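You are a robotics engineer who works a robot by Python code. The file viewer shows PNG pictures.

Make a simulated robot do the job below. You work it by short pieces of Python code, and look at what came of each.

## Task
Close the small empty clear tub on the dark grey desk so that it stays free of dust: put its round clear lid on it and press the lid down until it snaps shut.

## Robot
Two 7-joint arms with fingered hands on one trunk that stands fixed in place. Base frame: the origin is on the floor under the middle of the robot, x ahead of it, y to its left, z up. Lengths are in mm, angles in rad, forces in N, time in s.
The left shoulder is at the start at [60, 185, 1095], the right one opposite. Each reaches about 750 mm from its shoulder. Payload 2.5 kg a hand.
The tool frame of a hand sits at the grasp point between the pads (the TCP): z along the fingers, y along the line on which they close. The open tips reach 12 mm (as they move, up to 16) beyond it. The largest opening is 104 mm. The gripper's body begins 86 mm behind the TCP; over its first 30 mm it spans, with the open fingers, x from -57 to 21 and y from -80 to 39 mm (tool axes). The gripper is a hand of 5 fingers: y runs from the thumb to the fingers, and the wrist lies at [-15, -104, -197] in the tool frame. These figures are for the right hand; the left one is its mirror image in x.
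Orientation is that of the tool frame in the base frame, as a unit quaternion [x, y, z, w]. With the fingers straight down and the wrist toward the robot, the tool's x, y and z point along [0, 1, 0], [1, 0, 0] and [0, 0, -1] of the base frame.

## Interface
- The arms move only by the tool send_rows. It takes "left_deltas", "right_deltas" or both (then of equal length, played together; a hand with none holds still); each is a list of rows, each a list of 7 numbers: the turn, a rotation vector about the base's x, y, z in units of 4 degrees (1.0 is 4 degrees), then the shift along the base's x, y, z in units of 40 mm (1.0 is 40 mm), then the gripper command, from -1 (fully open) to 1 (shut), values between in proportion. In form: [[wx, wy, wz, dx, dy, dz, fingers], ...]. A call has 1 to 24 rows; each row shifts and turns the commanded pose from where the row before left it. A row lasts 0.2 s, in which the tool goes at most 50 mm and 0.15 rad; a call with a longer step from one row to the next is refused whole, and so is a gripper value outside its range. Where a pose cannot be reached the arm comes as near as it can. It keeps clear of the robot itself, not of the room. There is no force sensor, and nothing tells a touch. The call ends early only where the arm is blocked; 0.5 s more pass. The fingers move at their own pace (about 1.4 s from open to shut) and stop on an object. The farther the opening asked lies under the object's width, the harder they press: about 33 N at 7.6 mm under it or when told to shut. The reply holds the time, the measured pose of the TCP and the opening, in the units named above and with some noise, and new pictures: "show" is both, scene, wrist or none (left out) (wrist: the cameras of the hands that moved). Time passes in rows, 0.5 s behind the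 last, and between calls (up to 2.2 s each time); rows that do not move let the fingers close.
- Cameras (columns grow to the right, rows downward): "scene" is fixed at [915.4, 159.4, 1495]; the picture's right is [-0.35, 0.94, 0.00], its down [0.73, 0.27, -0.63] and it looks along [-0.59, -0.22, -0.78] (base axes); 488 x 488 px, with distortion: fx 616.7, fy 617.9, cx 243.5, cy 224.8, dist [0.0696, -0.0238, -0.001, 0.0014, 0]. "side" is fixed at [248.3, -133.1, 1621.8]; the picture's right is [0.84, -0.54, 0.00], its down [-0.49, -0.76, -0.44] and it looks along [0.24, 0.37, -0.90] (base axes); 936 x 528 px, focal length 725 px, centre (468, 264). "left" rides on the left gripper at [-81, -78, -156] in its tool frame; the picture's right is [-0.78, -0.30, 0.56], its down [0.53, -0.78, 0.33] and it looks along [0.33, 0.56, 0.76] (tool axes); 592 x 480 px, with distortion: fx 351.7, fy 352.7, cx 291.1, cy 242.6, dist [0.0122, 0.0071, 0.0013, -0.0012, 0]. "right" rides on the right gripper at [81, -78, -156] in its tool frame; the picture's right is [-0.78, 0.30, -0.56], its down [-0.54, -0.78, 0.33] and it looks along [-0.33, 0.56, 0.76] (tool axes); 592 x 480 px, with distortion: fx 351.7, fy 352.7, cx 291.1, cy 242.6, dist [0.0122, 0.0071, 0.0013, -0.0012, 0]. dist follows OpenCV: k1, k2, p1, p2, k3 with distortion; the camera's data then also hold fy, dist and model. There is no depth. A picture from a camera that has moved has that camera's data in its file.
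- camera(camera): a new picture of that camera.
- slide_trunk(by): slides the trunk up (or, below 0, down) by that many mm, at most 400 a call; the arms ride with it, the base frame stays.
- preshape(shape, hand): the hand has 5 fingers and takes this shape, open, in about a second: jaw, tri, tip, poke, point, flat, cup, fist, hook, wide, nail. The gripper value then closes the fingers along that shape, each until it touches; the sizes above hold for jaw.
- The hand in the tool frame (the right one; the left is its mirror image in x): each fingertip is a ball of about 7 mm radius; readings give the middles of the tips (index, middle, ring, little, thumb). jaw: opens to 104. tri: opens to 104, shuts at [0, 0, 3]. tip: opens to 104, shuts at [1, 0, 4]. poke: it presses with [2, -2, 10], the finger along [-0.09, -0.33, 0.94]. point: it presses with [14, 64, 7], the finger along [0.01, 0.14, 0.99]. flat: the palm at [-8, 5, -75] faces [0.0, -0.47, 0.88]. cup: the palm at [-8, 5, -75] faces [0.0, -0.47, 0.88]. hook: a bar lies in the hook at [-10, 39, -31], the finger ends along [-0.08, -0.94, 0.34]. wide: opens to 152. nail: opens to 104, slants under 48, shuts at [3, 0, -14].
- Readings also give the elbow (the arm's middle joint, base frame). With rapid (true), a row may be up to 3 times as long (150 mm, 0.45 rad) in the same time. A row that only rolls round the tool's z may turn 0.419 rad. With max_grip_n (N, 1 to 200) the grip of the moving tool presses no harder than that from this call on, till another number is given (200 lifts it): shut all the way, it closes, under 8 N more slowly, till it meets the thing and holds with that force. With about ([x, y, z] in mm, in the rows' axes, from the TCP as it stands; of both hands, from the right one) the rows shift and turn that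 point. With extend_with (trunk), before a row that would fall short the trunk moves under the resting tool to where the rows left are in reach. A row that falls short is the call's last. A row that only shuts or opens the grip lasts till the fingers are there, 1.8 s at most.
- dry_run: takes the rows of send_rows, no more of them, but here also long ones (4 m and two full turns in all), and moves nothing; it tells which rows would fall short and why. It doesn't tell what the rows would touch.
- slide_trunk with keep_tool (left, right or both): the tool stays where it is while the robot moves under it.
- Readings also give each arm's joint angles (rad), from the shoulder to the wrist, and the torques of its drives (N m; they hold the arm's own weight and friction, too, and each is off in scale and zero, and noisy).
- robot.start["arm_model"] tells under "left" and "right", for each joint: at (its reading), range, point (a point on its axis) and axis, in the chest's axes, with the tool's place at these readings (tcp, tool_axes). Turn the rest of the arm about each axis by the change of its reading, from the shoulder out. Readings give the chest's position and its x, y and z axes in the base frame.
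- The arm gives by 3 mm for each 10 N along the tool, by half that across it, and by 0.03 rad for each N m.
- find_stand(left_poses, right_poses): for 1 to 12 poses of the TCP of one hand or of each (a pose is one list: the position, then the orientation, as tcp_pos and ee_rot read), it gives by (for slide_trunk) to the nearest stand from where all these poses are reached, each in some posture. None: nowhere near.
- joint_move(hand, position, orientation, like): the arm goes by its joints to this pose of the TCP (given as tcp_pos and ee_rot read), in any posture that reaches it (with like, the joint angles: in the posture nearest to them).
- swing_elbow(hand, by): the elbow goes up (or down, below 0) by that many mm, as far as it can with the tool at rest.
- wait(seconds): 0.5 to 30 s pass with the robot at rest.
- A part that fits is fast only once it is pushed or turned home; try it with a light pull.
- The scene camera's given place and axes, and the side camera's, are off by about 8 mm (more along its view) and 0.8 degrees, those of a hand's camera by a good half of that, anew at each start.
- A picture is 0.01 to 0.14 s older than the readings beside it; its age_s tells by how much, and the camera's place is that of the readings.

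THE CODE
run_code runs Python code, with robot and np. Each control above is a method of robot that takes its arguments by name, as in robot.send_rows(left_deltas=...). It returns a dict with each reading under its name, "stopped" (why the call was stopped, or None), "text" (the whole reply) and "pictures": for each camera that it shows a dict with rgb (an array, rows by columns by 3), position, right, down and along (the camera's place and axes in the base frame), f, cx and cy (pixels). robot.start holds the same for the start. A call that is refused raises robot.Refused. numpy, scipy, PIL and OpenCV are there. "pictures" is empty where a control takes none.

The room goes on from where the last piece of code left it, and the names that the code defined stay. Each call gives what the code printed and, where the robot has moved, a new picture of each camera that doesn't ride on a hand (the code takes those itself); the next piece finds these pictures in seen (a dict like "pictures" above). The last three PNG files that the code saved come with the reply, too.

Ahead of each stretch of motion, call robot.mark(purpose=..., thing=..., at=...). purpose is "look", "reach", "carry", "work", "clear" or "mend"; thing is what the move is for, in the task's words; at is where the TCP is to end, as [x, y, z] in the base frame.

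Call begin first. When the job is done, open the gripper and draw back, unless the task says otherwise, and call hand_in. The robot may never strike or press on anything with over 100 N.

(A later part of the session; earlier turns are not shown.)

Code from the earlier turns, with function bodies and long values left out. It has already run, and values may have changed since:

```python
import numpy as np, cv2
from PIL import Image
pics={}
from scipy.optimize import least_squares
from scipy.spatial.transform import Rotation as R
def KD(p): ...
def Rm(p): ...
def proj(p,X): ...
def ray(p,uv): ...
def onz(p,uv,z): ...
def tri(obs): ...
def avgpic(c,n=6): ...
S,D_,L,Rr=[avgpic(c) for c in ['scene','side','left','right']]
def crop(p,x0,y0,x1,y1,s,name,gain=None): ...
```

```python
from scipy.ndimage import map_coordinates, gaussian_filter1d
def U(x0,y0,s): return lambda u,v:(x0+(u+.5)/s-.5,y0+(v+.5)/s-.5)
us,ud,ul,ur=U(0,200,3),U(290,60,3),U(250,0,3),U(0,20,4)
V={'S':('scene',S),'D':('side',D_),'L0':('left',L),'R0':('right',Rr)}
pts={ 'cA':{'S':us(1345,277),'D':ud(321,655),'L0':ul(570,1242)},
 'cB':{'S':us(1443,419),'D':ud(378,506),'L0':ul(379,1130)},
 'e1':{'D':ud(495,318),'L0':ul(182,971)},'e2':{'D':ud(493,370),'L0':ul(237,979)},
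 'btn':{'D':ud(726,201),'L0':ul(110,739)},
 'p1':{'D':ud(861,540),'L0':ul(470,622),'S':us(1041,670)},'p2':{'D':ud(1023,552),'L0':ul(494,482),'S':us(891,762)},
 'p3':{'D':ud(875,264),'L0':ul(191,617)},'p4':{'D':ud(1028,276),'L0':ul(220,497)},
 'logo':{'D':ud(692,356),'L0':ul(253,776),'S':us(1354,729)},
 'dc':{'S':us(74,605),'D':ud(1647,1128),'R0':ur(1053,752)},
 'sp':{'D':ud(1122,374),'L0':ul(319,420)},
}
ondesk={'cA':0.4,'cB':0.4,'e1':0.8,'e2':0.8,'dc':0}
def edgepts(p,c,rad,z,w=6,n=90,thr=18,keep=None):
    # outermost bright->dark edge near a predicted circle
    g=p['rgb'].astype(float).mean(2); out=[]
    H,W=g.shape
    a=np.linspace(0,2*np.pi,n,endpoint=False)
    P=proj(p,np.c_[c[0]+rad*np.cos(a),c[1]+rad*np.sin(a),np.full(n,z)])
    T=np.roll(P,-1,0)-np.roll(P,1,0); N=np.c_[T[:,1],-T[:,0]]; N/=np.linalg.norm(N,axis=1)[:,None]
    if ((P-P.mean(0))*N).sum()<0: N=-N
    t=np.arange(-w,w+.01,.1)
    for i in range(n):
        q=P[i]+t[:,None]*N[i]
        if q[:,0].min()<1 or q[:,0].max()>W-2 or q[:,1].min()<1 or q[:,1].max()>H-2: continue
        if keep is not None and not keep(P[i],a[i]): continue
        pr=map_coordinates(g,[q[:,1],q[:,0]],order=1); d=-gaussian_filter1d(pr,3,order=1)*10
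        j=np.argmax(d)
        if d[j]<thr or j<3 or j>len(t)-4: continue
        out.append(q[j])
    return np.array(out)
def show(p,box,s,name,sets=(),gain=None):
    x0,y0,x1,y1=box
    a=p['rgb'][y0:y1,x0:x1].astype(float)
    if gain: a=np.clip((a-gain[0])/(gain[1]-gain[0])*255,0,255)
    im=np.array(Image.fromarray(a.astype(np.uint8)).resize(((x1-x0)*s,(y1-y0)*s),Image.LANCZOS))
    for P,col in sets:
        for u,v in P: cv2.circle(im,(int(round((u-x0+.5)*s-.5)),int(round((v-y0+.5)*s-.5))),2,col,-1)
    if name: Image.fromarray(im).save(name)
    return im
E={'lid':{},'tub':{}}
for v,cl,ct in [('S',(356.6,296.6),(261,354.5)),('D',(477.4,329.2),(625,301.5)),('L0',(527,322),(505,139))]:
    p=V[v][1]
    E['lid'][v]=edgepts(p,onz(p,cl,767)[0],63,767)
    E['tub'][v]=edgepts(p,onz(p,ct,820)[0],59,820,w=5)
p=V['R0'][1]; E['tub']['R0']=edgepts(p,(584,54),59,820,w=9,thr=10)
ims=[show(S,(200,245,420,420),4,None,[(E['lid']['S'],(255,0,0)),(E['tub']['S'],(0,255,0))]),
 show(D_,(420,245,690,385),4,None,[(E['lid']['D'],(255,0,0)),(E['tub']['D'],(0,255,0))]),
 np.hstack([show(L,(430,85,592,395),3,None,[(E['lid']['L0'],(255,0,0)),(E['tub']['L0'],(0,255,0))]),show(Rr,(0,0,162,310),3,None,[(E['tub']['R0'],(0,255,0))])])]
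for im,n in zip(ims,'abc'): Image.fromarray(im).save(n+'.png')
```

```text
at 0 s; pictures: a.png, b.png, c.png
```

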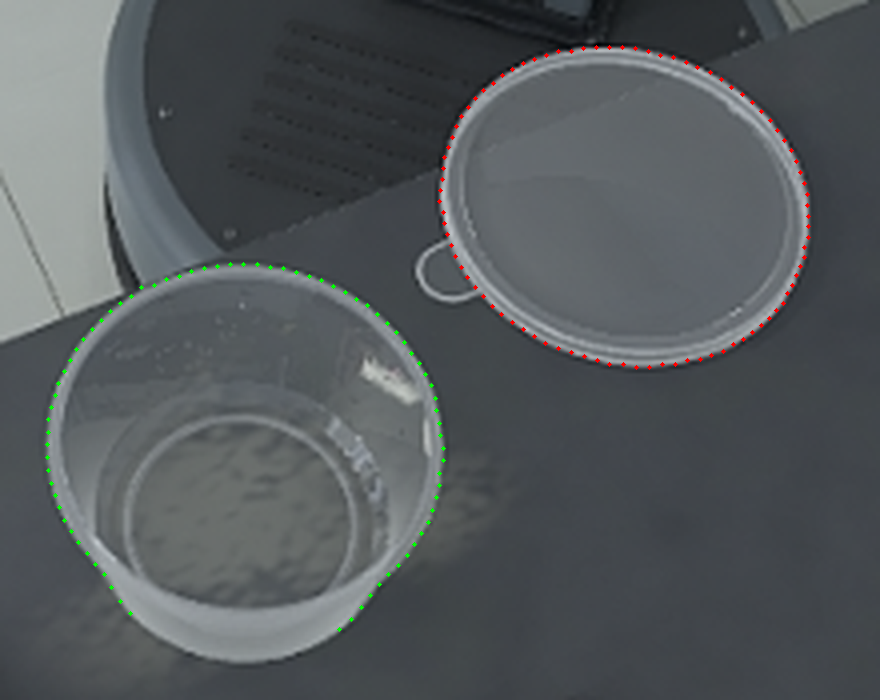

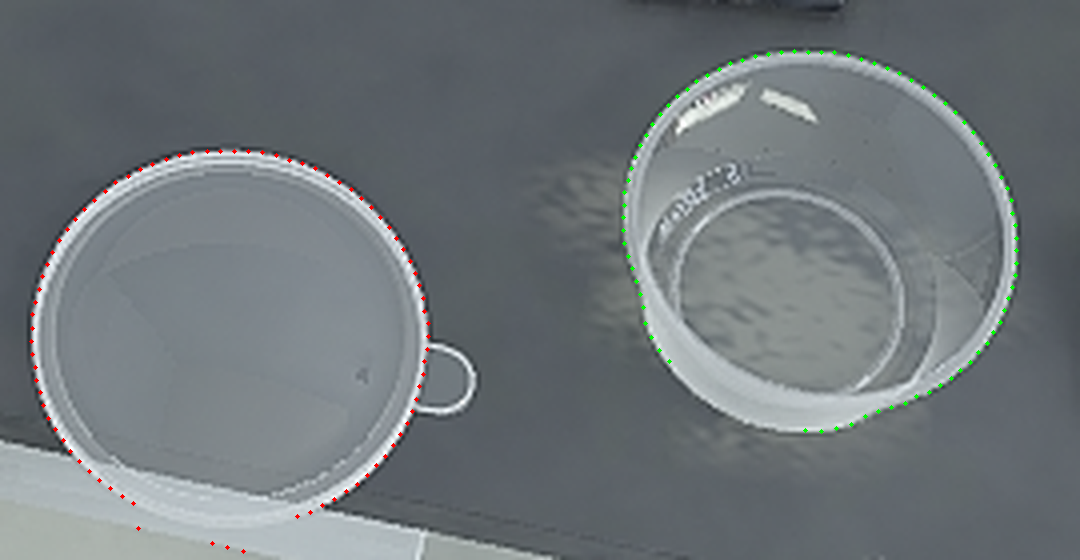

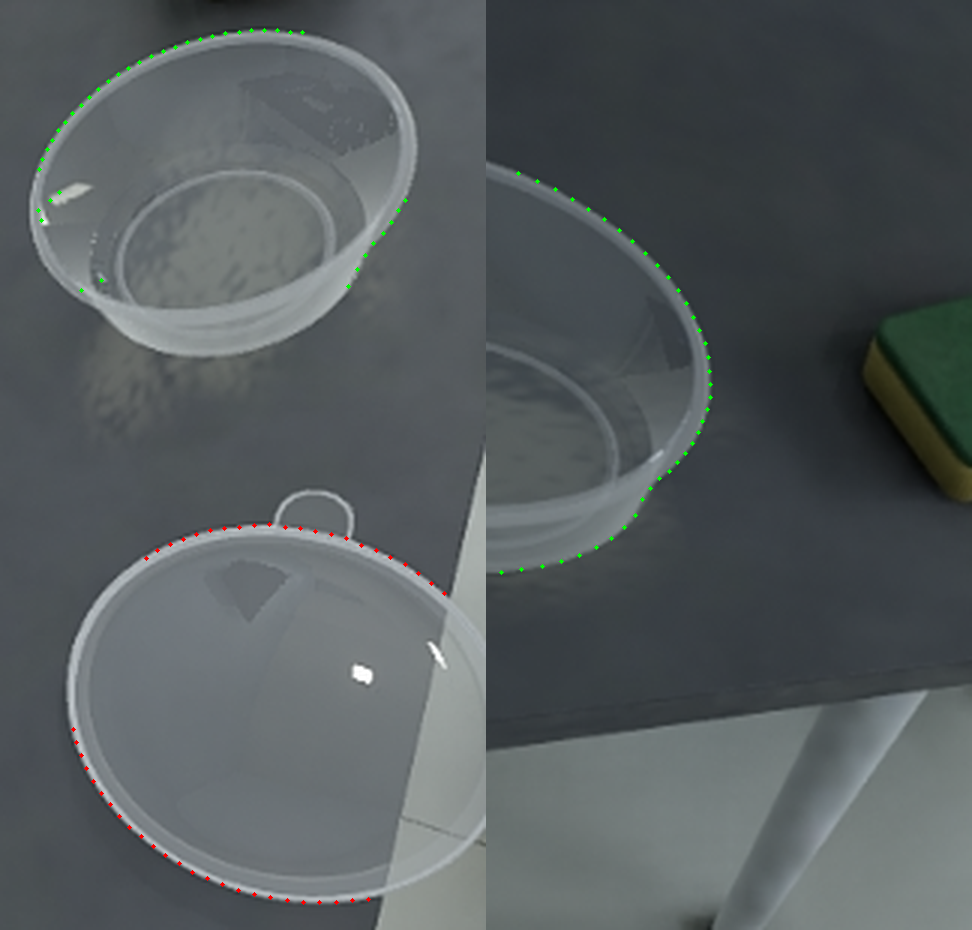

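```python
CAMS=['scene','side','left','right']
def corr(p,c):
    M=Rm(p); q=dict(p)
    q['position']=p['position']+c[:3]@M
    M2=R.from_rotvec(c[3:]/1000).as_matrix().T@M
    q['right'],q['down'],q['along']=M2
    return q
def sil(p,uv,circs):
    res=[]
    for (x,y,z,r) in circs:
        X=onz(p,uv,z); d=X[:,:2]-[x,y]; n=np.linalg.norm(d,axis=1)
        Q=np.c_[np.array([x,y])+d/n[:,None]*r,np.full(len(n),z)]
        T=np.c_[-d[:,1]/n,d[:,0]/n,0*n]
        a=proj(p,Q); t=proj(p,Q+T)-a; t/=np.linalg.norm(t,axis=1)[:,None]
        e=uv-a
        res.append(np.abs(e[:,0]*t[:,1]-e[:,1]*t[:,0])*np.sign(n-r))
    return np.min(res,0)
G=dict(zd=763.,lx=427.,ly=140.,lR=63.,lh=7.,tx=584.,ty=54.,tz=820.,tR=60.,th=2.,bR=47.,bias=0.2)
C={c:np.zeros(6) for c in CAMS}
PX={k:tri([(V[v][1],np.array(uv)) for v,uv in o.items()])[0] for k,o in pts.items()}
DV={}   # small per-view pose noise for hand cameras
extra=[] # known robot points: (view, X, uv, sigma)
def circs(G,k):
    if k=='lid': return [(G['lx'],G['ly'],G['zd']+.5,G['lR']),(G['lx'],G['ly'],G['zd']+G['lh']-.5,G['lR'])]
    return [(G['tx'],G['ty'],G['tz'],G['tR']),(G['tx'],G['ty'],G['tz']-G['th'],G['tR']),(G['tx'],G['ty'],G['zd']+3,G['bR'])]
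def cam(v): return corr(corr(V[v][1],C[V[v][0]]),DV.get(v,np.zeros(6)))
def BA(verbose=True):
    global G,C,PX,DV
    for k,o in pts.items():
        if k not in PX: PX[k]=tri([(cam(v),np.array(uv)) for v,uv in o.items()])[0]
    gk=list(G); pk=list(pts); hv=[v for v in V if V[v][0] in('left','right')]
    x0=np.r_[[G[k] for k in gk],np.concatenate([C[c] for c in CAMS]),np.concatenate([DV.get(v,np.zeros(6)) for v in hv]),np.concatenate([PX[k] for k in pk])]
    def unpack(x):
        g=dict(zip(gk,x)); i=len(gk)
        c={k:x[i+6*j:i+6*j+6] for j,k in enumerate(CAMS)}; i+=24
        dv={k:x[i+6*j:i+6*j+6] for j,k in enumerate(hv)}; i+=6*len(hv)
        px={k:x[i+3*j:i+3*j+3] for j,k in enumerate(pk)}
        return g,c,dv,px
    def rob(r,k=1.5): return np.sign(r)*np.sqrt(k*k*np.log1p((r/k)**2))
    def f(x,parts=False):
        g,c,dv,px=unpack(x); out={}
        cv={v:corr(corr(V[v][1],c[V[v][0]]),dv.get(v,np.zeros(6))) for v in V}
        for k in CAMS:
            s=np.array([5,5,8,8,8,8.])*(1 if k in('scene','side') else .55)
            out['pr'+k]=c[k]/s
        for v in hv: out['dv'+v]=dv[v]/np.array([.5,.5,.5,1.5,1.5,1.5])
        for k in pk:
            out[k]=rob(np.concatenate([proj(cv[v],px[k])[0]-uv for v,uv in pts[k].items()])/.5,2)
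            if k in ondesk: out['z'+k]=np.array([(px[k][2]-g['zd']-ondesk[k])/.4])
        for k in E:
            for v,uv in E[k].items():
                if len(uv): out[k+v]=rob((sil(cv[v],uv,circs(g,k))-g['bias'])/.25)*.5
        for i,(v,X,uv,s) in enumerate(extra): out['x%d'%i]=(proj(cv[v],X)[0]-uv)/s
        out['g']=np.array([(g['bias']-.2)/.2,(g['th']-2)/1.5])
        return out if parts else np.concatenate(list(out.values()))
    s=least_squares(f,x0,x_scale=1.,max_nfev=40)
    G,C,DV,PX=unpack(s.x)
    sd=np.sqrt(np.diag(np.linalg.pinv(s.jac.T@s.jac)))
    if verbose:
        print({k:(round(G[k],1),round(sd[i],1)) for i,k in enumerate(gk)})
        print({k:np.round(c,1) for k,c in C.items()})
        print({k:round(float(np.sqrt(np.mean(r**2))),2) for k,r in f(s.x,True).items()})
def reextract(v,keys=('lid','tub'),w=3,thr=12,keep=None):
    p=cam(v)
    if 'lid' in keys: E['lid'][v]=edgepts(p,(G['lx'],G['ly']),G['lR'],G['zd']+G['lh']/2,w=w+1,thr=thr,keep=keep)
    if 'tub' in keys:
        e=edgepts(p,(G['tx'],G['ty']),G['tR'],G['tz']-1,w=w,thr=thr,keep=keep)
        b=edgepts(p,(G['tx'],G['ty']),G['bR'],G['zd']+3,w=w,thr=thr,keep=keep)
        a=np.vstack([x for x in (e,b) if len(x)]); E['tub'][v]=a[np.abs(sil(p,a,circs(G,'tub')))<2.5]
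BA(False)
for v in V: reextract(v,keys=('lid','tub') if v!='R0' else ('tub',),thr=10)
BA()
print({k:np.round(x,1) for k,x in PX.items()})
st=robot.start
def tipsW(r,h):
    return np.array(r[h+'_tcp_pos'])+R.from_quat(r[h+'_ee_rot']).apply(r[h+'_fingertips'])
tl,tr=tipsW(st,'left'),tipsW(st,'right')
show(S,(10,90,150,220),7,'a.png',[(proj(cam('S'),tr),(255,0,0))])
show(D_,(340,70,500,190),7,'b.png',[(proj(cam('D'),tl),(255,0,0))])
Image.fromarray(np.hstack([show(L,(170,190,370,480),4,None,[(proj(cam('L0'),tl),(255,0,0)),(proj(L,tl),(0,255,0))]),show(Rr,(200,170,400,460),4,None,[(proj(cam('R0'),tr),(255,0,0)),(proj(Rr,tr),(0,255,0))])])).save('c.png')
```

```text
{'zd': (np.float64(764.1), np.float64(4.8)), 'lx': (np.float64(429.0), np.float64(2.3)), 'ly': (np.float64(141.7), np.float64(2.2)), 'lR': (np.float64(61.8), np.float64(0.6)), 'lh': (np.float64(7.7), np.float64(0.6)), 'tx': (np.float64(585.3), np.float64(2.7)), 'ty': (np.float64(57.2), np.float64(2.0)), 'tz': (np.float64(821.8), np.float64(4.4)), 'tR': (np.float64(58.4), np.float64(0.5)), 'th': (np.float64(1.6), np.float64(0.6)), 'bR': (np.float64(45.9), np.float64(0.4)), 'bias': (np.float64(0.2), np.float64(0.2))}
{'scene': array([-0.3,  4.2,  4.1,  1.4,  0.1,  5.7]), 'side': array([-4.4,  0.6, -3.5,  2. , -3.6,  2.1]), 'left': array([-1.1, -3.9,  5.3,  0.4,  2.6, -1.5]), 'right': array([-0.8,  2.9, -6.6, -0.1, -0.3, -6.3])}
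{'prscene': 0.5, 'prside': 0.47, 'prleft': 0.83, 'prright': 0.96, 'dvL0': 0.16, 'dvR0': 0.23, 'cA': 0.65, 'zcA': 0.04, 'cB': 0.7, 'zcB': 0.13, 'e1': 0.4, 'ze1': 0.01, 'e2': 0.17, 'ze2': 0.01, 'btn': 0.15, 'p1': 1.05, 'p2': 0.47, 'p3': 0.32, 'p4': 0.12, 'logo': 0.34, 'dc': 0.43, 'zdc': 0.23, 'sp': 0.31, 'lidS': 0.33, 'lidD': 0.28, 'lidL0': 0.37, 'tubS': 0.36, 'tubD': 0.39, 'tubL0': 0.41, 'tubR0': 0.47, 'g': 0.23}
{'cA': array([379.1, 259.3, 764.5]), 'cB': array([438.5, 308.6, 764.5]), 'e1': array([537.5, 365.8, 764.9]), 'e2': array([521.2, 341.4, 764.9]), 'btn': array([656.9, 349.4, 786.6]), 'p1': array([609.3, 173.6, 770.6]), 'p2': array([664.5, 129.4, 772.1]), 'p3': array([698.6, 285.9, 778.1]), 'p4': array([757.1, 243.4, 774.6]), 'logo': array([595.5, 288.9, 783.1]), 'dc': array([ 714.6, -202.6,  764. ]), 'sp': array([762. , 178.8, 770.6])}
at 0 s; pictures: a.png, b.png, c.png
```

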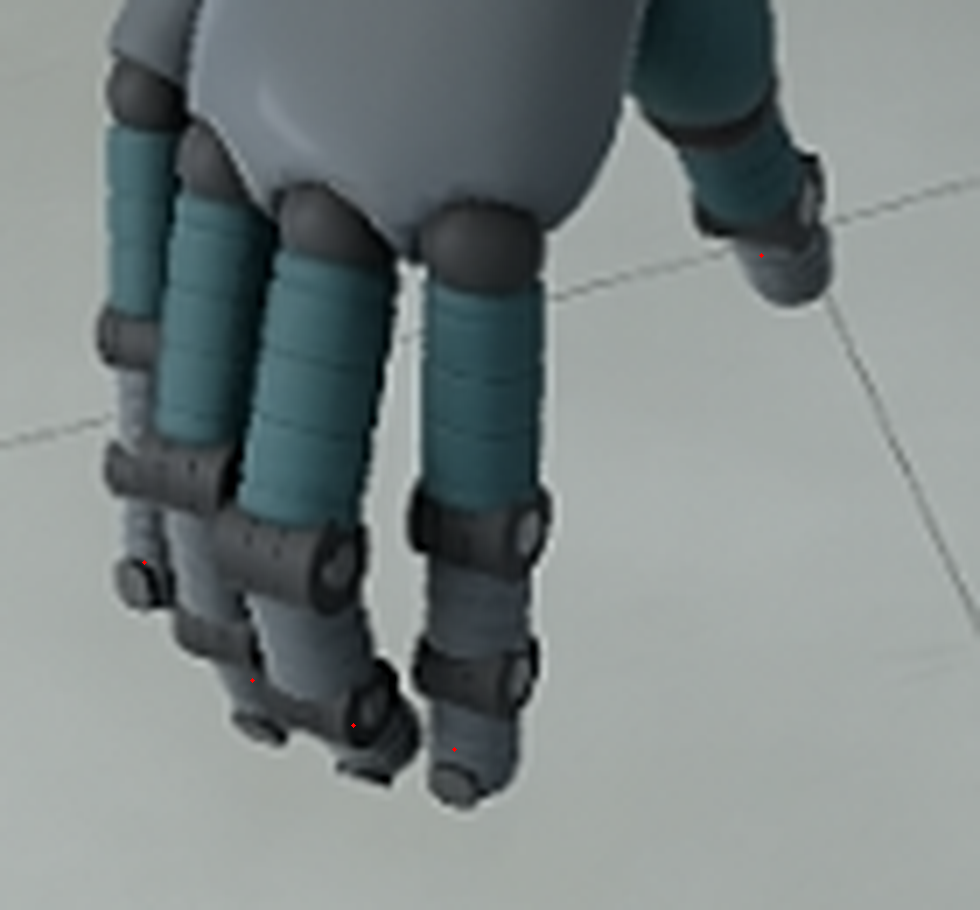

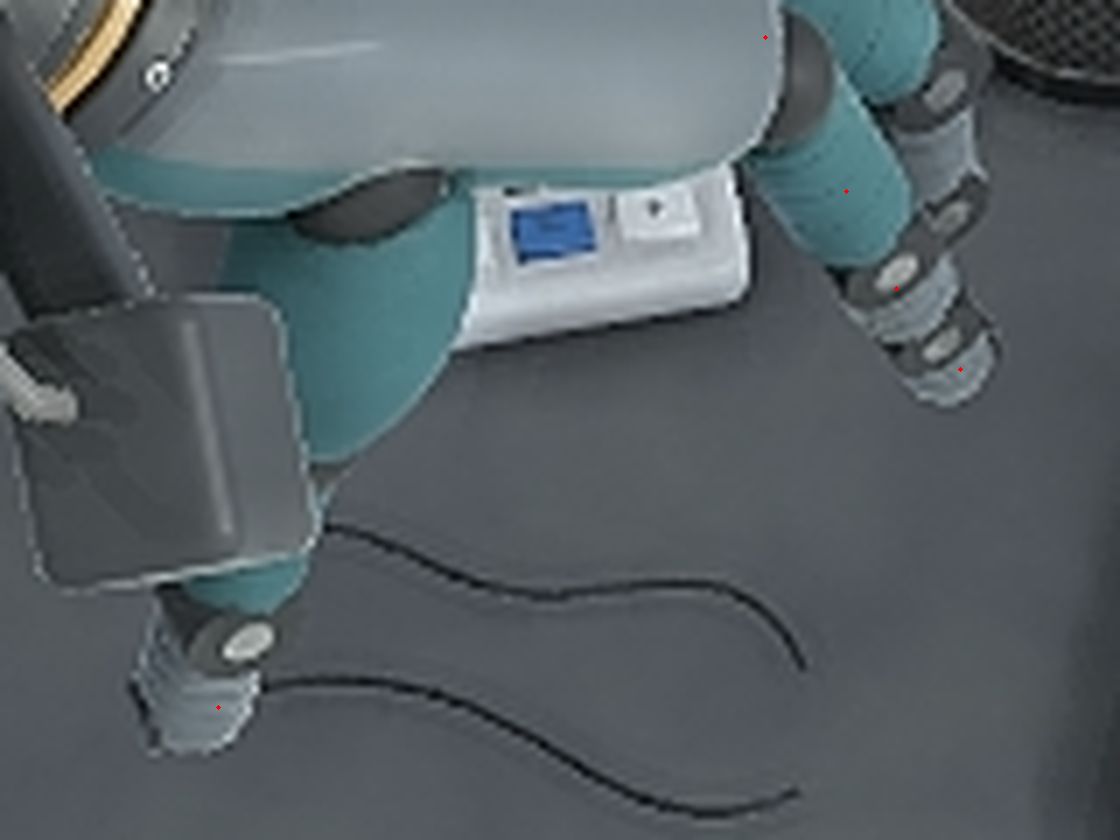

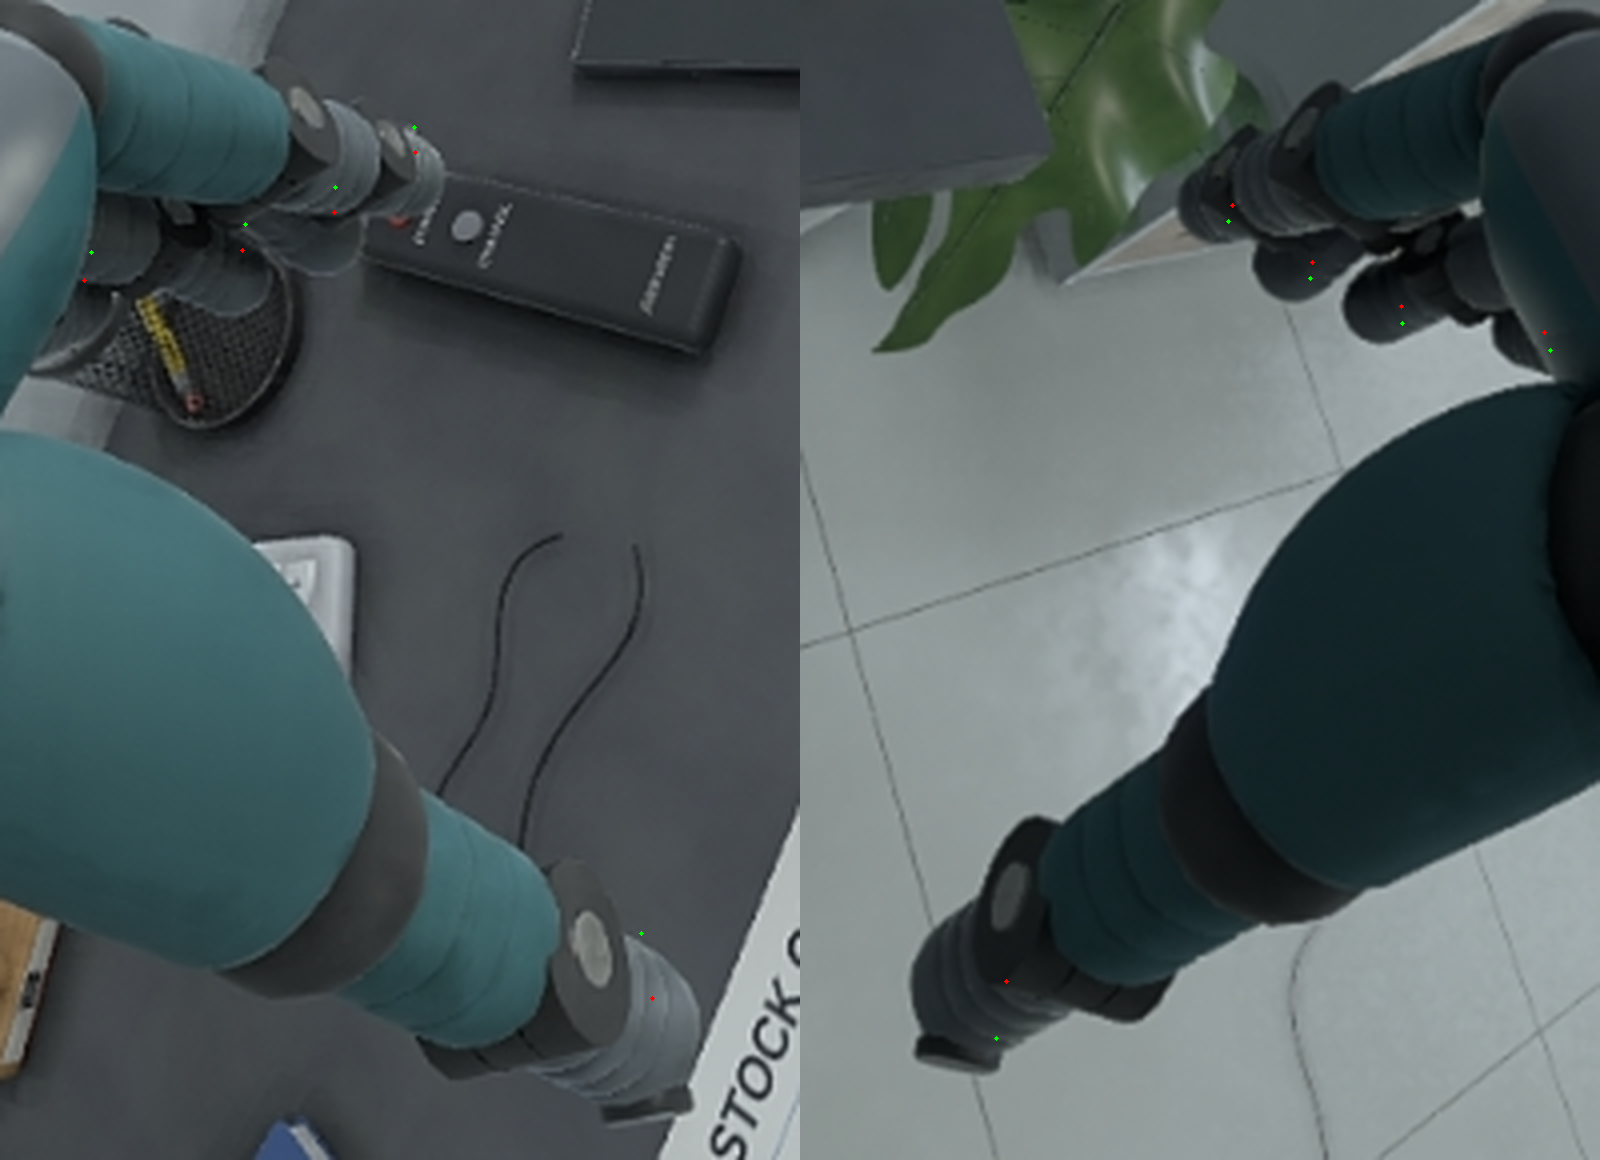

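```python
a_,b_,c_,d_=U(170,190,4),U(200,170,4),U(10,90,7),U(340,70,7)
extra=[('L0',tl[4],a_(637,1030),2.),('L0',tl[1],a_(322,234),1.3),('L0',tl[2],a_(228,275),1.3),('L0',tl[0],a_(402,178),1.6),
('R0',tr[4],b_(170,990),2.),('R0',tr[1],b_(494,260),1.3),('R0',tr[2],b_(583,302),1.3),('R0',tr[0],b_(420,200),1.6),
('S',tr[4],c_(793,266),1.),('S',tr[0],c_(482,757),1.),('D',tl[4],d_(200,700),1.),('D',tl[0],d_(947,358),1.)]
BA()
print({k:np.round(x,1) for k,x in PX.items()})
print('edge',onz(cam('S'),[us(74,605),us(780,323),us(1200,155),us(1430,68)],G['zd']))
print('tab',onz(cam('L0'),[ul(855,745),ul(815,778),ul(892,790)],G['zd']+2))
R0=R.from_quat([.70711,.70711,0,0])
def Rt(yaw,pitch=0,roll=0): return R.from_euler('z',yaw,degrees=True)*R.from_euler('y',pitch,degrees=True)*R.from_euler('x',roll,degrees=True)*R0
cur=np.array(st['left_tcp_pos'])
for yaw in (-20,0,20,40):
    rows=[[0,0,yaw/4,*((np.array([429,142,860])-cur)/40),-1],[0,0,0,0,0,-95/40,-1],[0,0,0,0,0,95/40,-1],[0,0,0,156/40,-85/40,0,-1],[0,0,0,0,0,-40/40,-1]]
    print(yaw,robot.dry_run(left_deltas=rows)['text'])
```

```text
{'zd': (np.float64(765.6), np.float64(1.5)), 'lx': (np.float64(430.3), np.float64(0.6)), 'ly': (np.float64(137.7), np.float64(0.6)), 'lR': (np.float64(61.7), np.float64(0.3)), 'lh': (np.float64(7.7), np.float64(0.6)), 'tx': (np.float64(586.5), np.float64(0.7)), 'ty': (np.float64(53.3), np.float64(0.5)), 'tz': (np.float64(823.1), np.float64(1.4)), 'tR': (np.float64(58.4), np.float64(0.2)), 'th': (np.float64(1.5), np.float64(0.6)), 'bR': (np.float64(45.8), np.float64(0.2)), 'bias': (np.float64(0.3), np.float64(0.2))}
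{'scene': array([-3.7,  3.6,  3.3,  1.9, -0.8,  5.8]), 'side': array([-3.1,  1.5, -5.2,  0.9, -1.5,  2.1]), 'left': array([ 0.6, -7.6,  4.2,  0. ,  3.5, -1.4]), 'right': array([ 2. ,  3.2, -4.7, -0.3,  0.7, -6.2])}
{'prscene': 0.55, 'prside': 0.41, 'prleft': 1.24, 'prright': 0.92, 'dvL0': 0.24, 'dvR0': 0.23, 'cA': 0.67, 'zcA': 0.04, 'cB': 0.72, 'zcB': 0.11, 'e1': 0.42, 'ze1': 0.01, 'e2': 0.13, 'ze2': 0.0, 'btn': 0.13, 'p1': 1.05, 'p2': 0.46, 'p3': 0.37, 'p4': 0.04, 'logo': 0.41, 'dc': 0.65, 'zdc': 0.26, 'sp': 0.21, 'lidS': 0.34, 'lidD': 0.28, 'lidL0': 0.37, 'tubS': 0.36, 'tubD': 0.38, 'tubL0': 0.4, 'tubR0': 0.49, 'x0': 0.45, 'x1': 0.19, 'x2': 0.58, 'x3': 0.27, 'x4': 0.74, 'x5': 0.12, 'x6': 0.29, 'x7': 0.82, 'x8': 0.86, 'x9': 0.16, 'x10': 0.39, 'x11': 0.75, 'g': 0.38}
{'cA': array([380.4, 255.2, 765.9]), 'cB': array([439.8, 304.4, 766. ]), 'e1': array([538.7, 361.4, 766.4]), 'e2': array([522.4, 337.1, 766.4]), 'btn': array([658.4, 345.5, 787.2]), 'p1': array([610.5, 169.6, 771.9]), 'p2': array([665.6, 125.4, 773.4]), 'p3': array([700.2, 281.9, 778.8]), 'p4': array([758.7, 239.4, 775.2]), 'logo': array([596.7, 284.8, 784.4]), 'dc': array([ 715.8, -206.5,  765.5]), 'sp': array([763.6, 174.8, 771.3])}
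edge [[ 715.94325847 -206.25267978  765.56580405]
 [ 492.77693066   20.30219086  765.56580405]
 [ 333.20834653  180.23352967  765.56580405]
 [ 240.35893674  276.42585491  765.56580405]]
tab [[486.45197478  83.35851142 767.56580405]
 [482.64432227  99.96672236 767.56580405]
 [467.24688294  83.9260061  767.56580405]]
-20 every row is in reach
left fingertips at the last pose, as now bent (base frame): [[636.0, 32.0, 816.0], [643.0, 48.0, 815.0], [649.0, 63.0, 819.0], [652.0, 78.0, 838.0], [528.0, 78.0, 817.0]]
0 every row is in reach
left fingertips at the last pose, as now bent (base frame): [[642.0, 51.0, 816.0], [643.0, 68.0, 815.0], [644.0, 85.0, 819.0], [641.0, 100.0, 838.0], [525.0, 57.0, 817.0]]
20 every row is in reach
left fingertips at the last pose, as now bent (base frame): [[640.0, 72.0, 816.0], [635.0, 88.0, 815.0], [630.0, 104.0, 819.0], [622.0, 117.0, 838.0], [528.0, 37.0, 817.0]]
40 every row is in reach
left fingertips at the last pose, as now bent (base frame): [[632.0, 90.0, 816.0], [622.0, 104.0, 815.0], [611.0, 117.0, 819.0], [600.0, 127.0, 838.0], [538.0, 19.0, 817.0]]
at 0 s; pictures: scene, side
```

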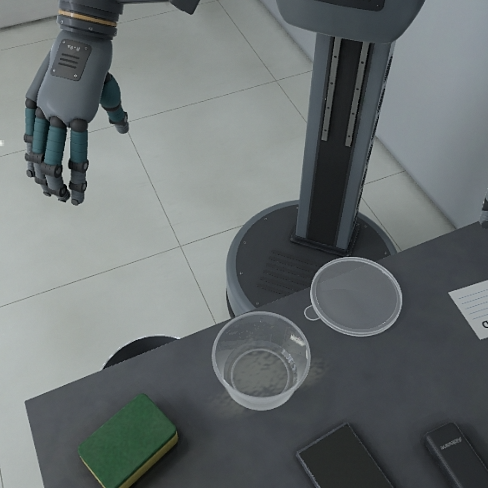

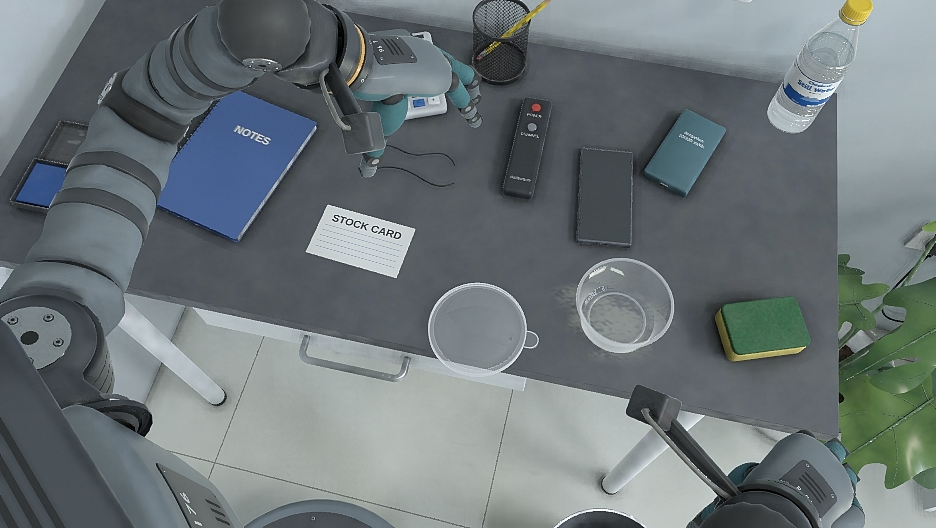

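```python
cmdP=np.array(st['left_tcp_pos'],float); cmdR=R.from_quat(st['left_ee_rot']); cmdG=-1.
log=[]
def rd(r):
    global last
    last=r; log.append(r)
    Rq=R.from_quat(r['left_ee_rot'])
    print('t',r['time'],'stopped',r['stopped'],'tcp',r['left_tcp_pos'],'cmd',np.round(cmdP,1),'rot err deg',np.round((Rq*cmdR.inv()).as_rotvec(degrees=True),2),'w',r['left_gripper_width'])
    print(' tips tool',r['left_fingertips']); print(' tips base',np.round(tipsW(r,'left'),1).tolist())
    print(' q',r['left_joint angles'],'tau',r['left_joint torques'],'chest',r['chest position'])
def send(Ps,Rs,Gs,**kw):
    global cmdP,cmdR,cmdG
    rows=[];p,q=cmdP,cmdR
    for P,Q,g in zip(Ps,Rs,Gs):
        rows.append([*map(float,(Q*q.inv()).as_rotvec(degrees=True)/4),*map(float,(np.array(P)-p)/40),float(g)]); p,q=np.array(P,float),Q
    r=robot.send_rows(left_deltas=rows,**kw)
    cmdP,cmdR,cmdG=p,q,Gs[-1]; rd(r); return r
def go(P,Rq=None,g=None,n=6,via=(),ease=True,**kw):
    from math import comb
    Rq=cmdR if Rq is None else Rq; g=cmdG if g is None else g
    t=np.arange(1,n+1)/n; s=(1-np.cos(np.pi*t))/2*.7+.3*t if ease else t
    cp=[cmdP,*[np.array(v,float) for v in via],np.array(P,float)]; m=len(cp)-1
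    Ps=[sum(comb(m,i)*(1-u)**(m-i)*u**i*cp[i] for i in range(m+1)) for u in s]
    rv=(Rq*cmdR.inv()).as_rotvec()
    return send(Ps,[R.from_rotvec(rv*u)*cmdR for u in s],[g]*n,**kw)
gw=lambda w:1-2*w/152
robot.mark(purpose='reach',thing='round clear lid',at=[431,133,768])
r=robot.preshape(shape='wide',hand='left'); rd(r); wide0=r
r=go([431,133,835],Rt(15),gw(140),n=9,via=[[431,140,930]]); wide1=r
L1=avgpic('left',4); V['L1']=('left',L1)
p=cam('L1'); a=np.linspace(0,2*np.pi,60)
ring=lambda c:np.c_[c[0]+c[3]*np.cos(a),c[1]+c[3]*np.sin(a),0*a+c[2]]
show(L1,(0,0,592,480),2,'a.png',[(proj(p,ring(c)),(255,0,0)) for c in circs(G,'lid')[1:]+circs(G,'tub')[:1]]+[(proj(p,tipsW(r,'left')),(0,255,0)),(proj(p,np.array(list(PX.values()))),(255,255,0))])
```

```text
t 0.9 stopped None tcp [430.0, 241.7, 1045.9] cmd [ 429.7  241.8 1046.3] rot err deg [0. 0. 0.] w 150.4
 tips tool [[-6.3, 81.9, -13.0], [10.9, 81.9, -12.2], [28.3, 79.5, -12.8], [43.8, 73.8, -33.7], [0.1, -84.1, -14.3]]
 tips base [[511.9, 235.4, 1058.7], [511.9, 252.6, 1057.9], [509.5, 270.0, 1058.5], [503.9, 285.5, 1079.4], [345.9, 241.8, 1060.4]]
 q [1.255, 0.983, -0.524, 2.04, 1.204, -1.922, 0.728] tau [11.12, 1.49, 2.97, 0.43, -0.42, 0.8, -0.06] chest [4.1, 0.5, 1095.8]
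t 3.7 stopped None tcp [429.2, 132.3, 833.8] cmd [431. 133. 835.] rot err deg [ 0.18 -0.14 -0.14] w 140.5
 tips tool [[-5.8, 75.7, -8.7], [11.8, 77.2, -7.9], [28.0, 77.9, -12.6], [44.3, 71.9, -30.0], [-0.3, -78.2, -9.0]]
 tips base [[503.8, 146.1, 842.7], [500.8, 163.5, 842.0], [497.3, 179.3, 846.7], [487.3, 193.5, 864.1], [353.7, 111.9, 842.6]]
 q [0.934, 0.744, -1.121, 2.192, 0.522, -1.758, 1.405] tau [11.97, 1.84, 3.25, 3.26, -0.62, 0.11, -0.03] chest [4.5, -0.5, 1096.4]
left pixel sd 5.989579423263819 pos sd [0. 0. 0.]
at 4 s; pictures: scene, side, a.png
```

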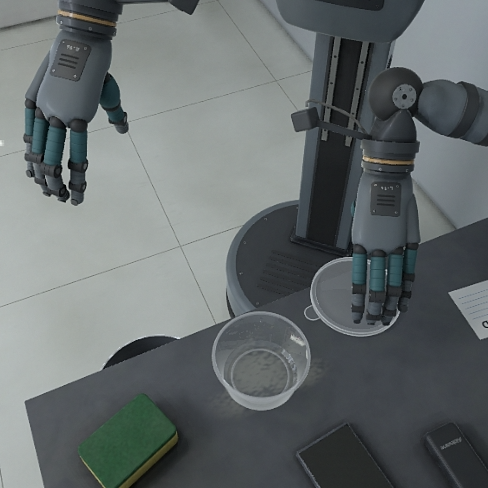

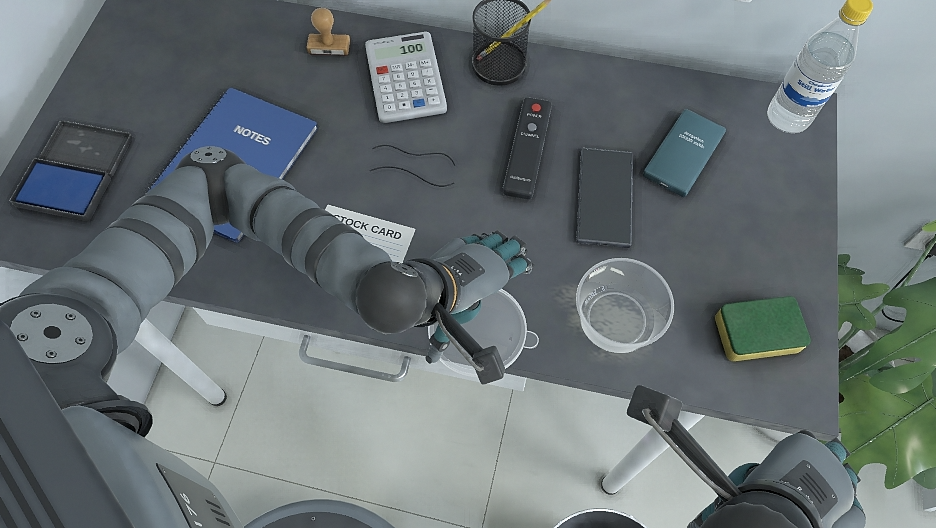

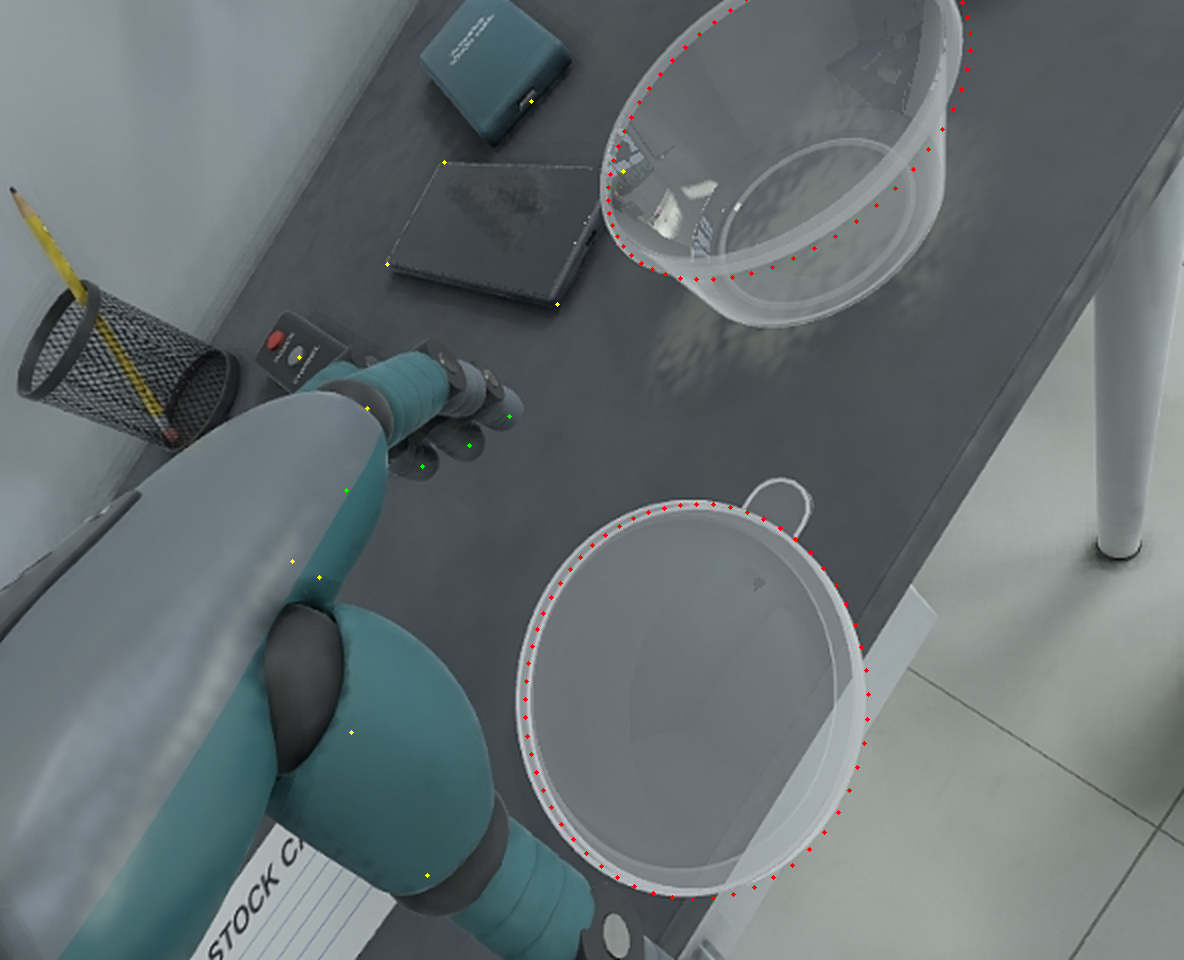

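```python
ps=[robot.camera(camera='left') for i in range(4)]
print([p['pictures']['left']['rgb'].mean().round(1) for p in ps], ps[0].keys())
L1=avgpic('left',4); V['L1']=('left',L1)
pts['btn']['L1']=(147.6,178.3); pts['sp']['L1']=(263.3,49.8)
pts['p4']['L1']=(221.5,80.7); pts['p3']['L1']=(194,131.5); pts['p1']['L1']=(276,149.5)
reextract('L1',w=6,thr=8)
E['tub']['L1']=np.vstack([edgepts(cam('L1'),(G['tx'],G['ty']),G['tR'],G['tz']-1,w=7,thr=8),edgepts(cam('L1'),(G['tx'],G['ty']),G['bR'],G['zd']+3,w=7,thr=8)])
BA(False)
reextract('L1',w=2,thr=8)
BA()
p=cam('L1')
show(L1,(240,0,500,180),5,'a.png',[(E['tub']['L1'],(0,255,0))]+[(proj(p,ring(c)),(255,0,0)) for c in circs(G,'tub')])
show(L1,(245,230,450,460),5,'b.png',[(E['lid']['L1'],(0,255,0))]+[(proj(p,ring(c)),(255,0,0)) for c in circs(G,'lid')])
show(L1,(120,140,290,260),7,'c.png',[(proj(p,tipsW(wide1,'left')),(0,255,0)),(proj(p,np.array(list(PX.values()))),(255,255,0))])
```

```text
[np.float64(110.5), np.float64(107.3), np.float64(114.8), np.float64(106.3)] dict_keys(['stopped', 'text', 'taken', 'pictures'])
left pixel sd 4.555390181413207 pos sd [0. 0. 0.]
{'zd': (np.float64(768.9), np.float64(1.2)), 'lx': (np.float64(430.4), np.float64(0.5)), 'ly': (np.float64(137.3), np.float64(0.5)), 'lR': (np.float64(61.2), np.float64(0.2)), 'lh': (np.float64(7.3), np.float64(0.4)), 'tx': (np.float64(586.0), np.float64(0.6)), 'ty': (np.float64(53.6), np.float64(0.5)), 'tz': (np.float64(825.7), np.float64(1.1)), 'tR': (np.float64(57.9), np.float64(0.2)), 'th': (np.float64(2.1), np.float64(0.4)), 'bR': (np.float64(45.6), np.float64(0.2)), 'bias': (np.float64(0.4), np.float64(0.1))}
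{'scene': array([-2.8,  3.4,  5.1,  3. , -1.6,  4.1]), 'side': array([-4.5,  0.9, -2.7,  1. ,  0.4,  1. ]), 'left': array([ 1.8, -7.4,  4.1,  0.1,  2.1, -2.1]), 'right': array([ 2. ,  3.6, -5.6,  2.7,  0.3, -4.7])}
{'prscene': 0.52, 'prside': 0.41, 'prleft': 1.22, 'prright': 0.95, 'dvL0': 0.8, 'dvR0': 0.21, 'dvL1': 0.73, 'cA': 0.72, 'zcA': 0.06, 'cB': 0.83, 'zcB': 0.04, 'e1': 0.43, 'ze1': 0.03, 'e2': 0.12, 'ze2': 0.01, 'btn': 0.51, 'p1': 0.95, 'p2': 0.43, 'p3': 0.81, 'p4': 0.72, 'logo': 0.52, 'dc': 0.89, 'zdc': 0.58, 'sp': 0.57, 'lidS': 0.39, 'lidD': 0.28, 'lidL0': 0.37, 'lidL1': 0.79, 'tubS': 0.36, 'tubD': 0.38, 'tubL0': 0.4, 'tubR0': 0.47, 'tubL1': 0.57, 'x0': 0.86, 'x1': 0.33, 'x2': 0.41, 'x3': 0.13, 'x4': 0.99, 'x5': 0.16, 'x6': 0.53, 'x7': 0.89, 'x8': 0.98, 'x9': 0.52, 'x10': 0.32, 'x11': 0.66, 'g': 0.7}
at 4 s; pictures: a.png, b.png, c.png
```

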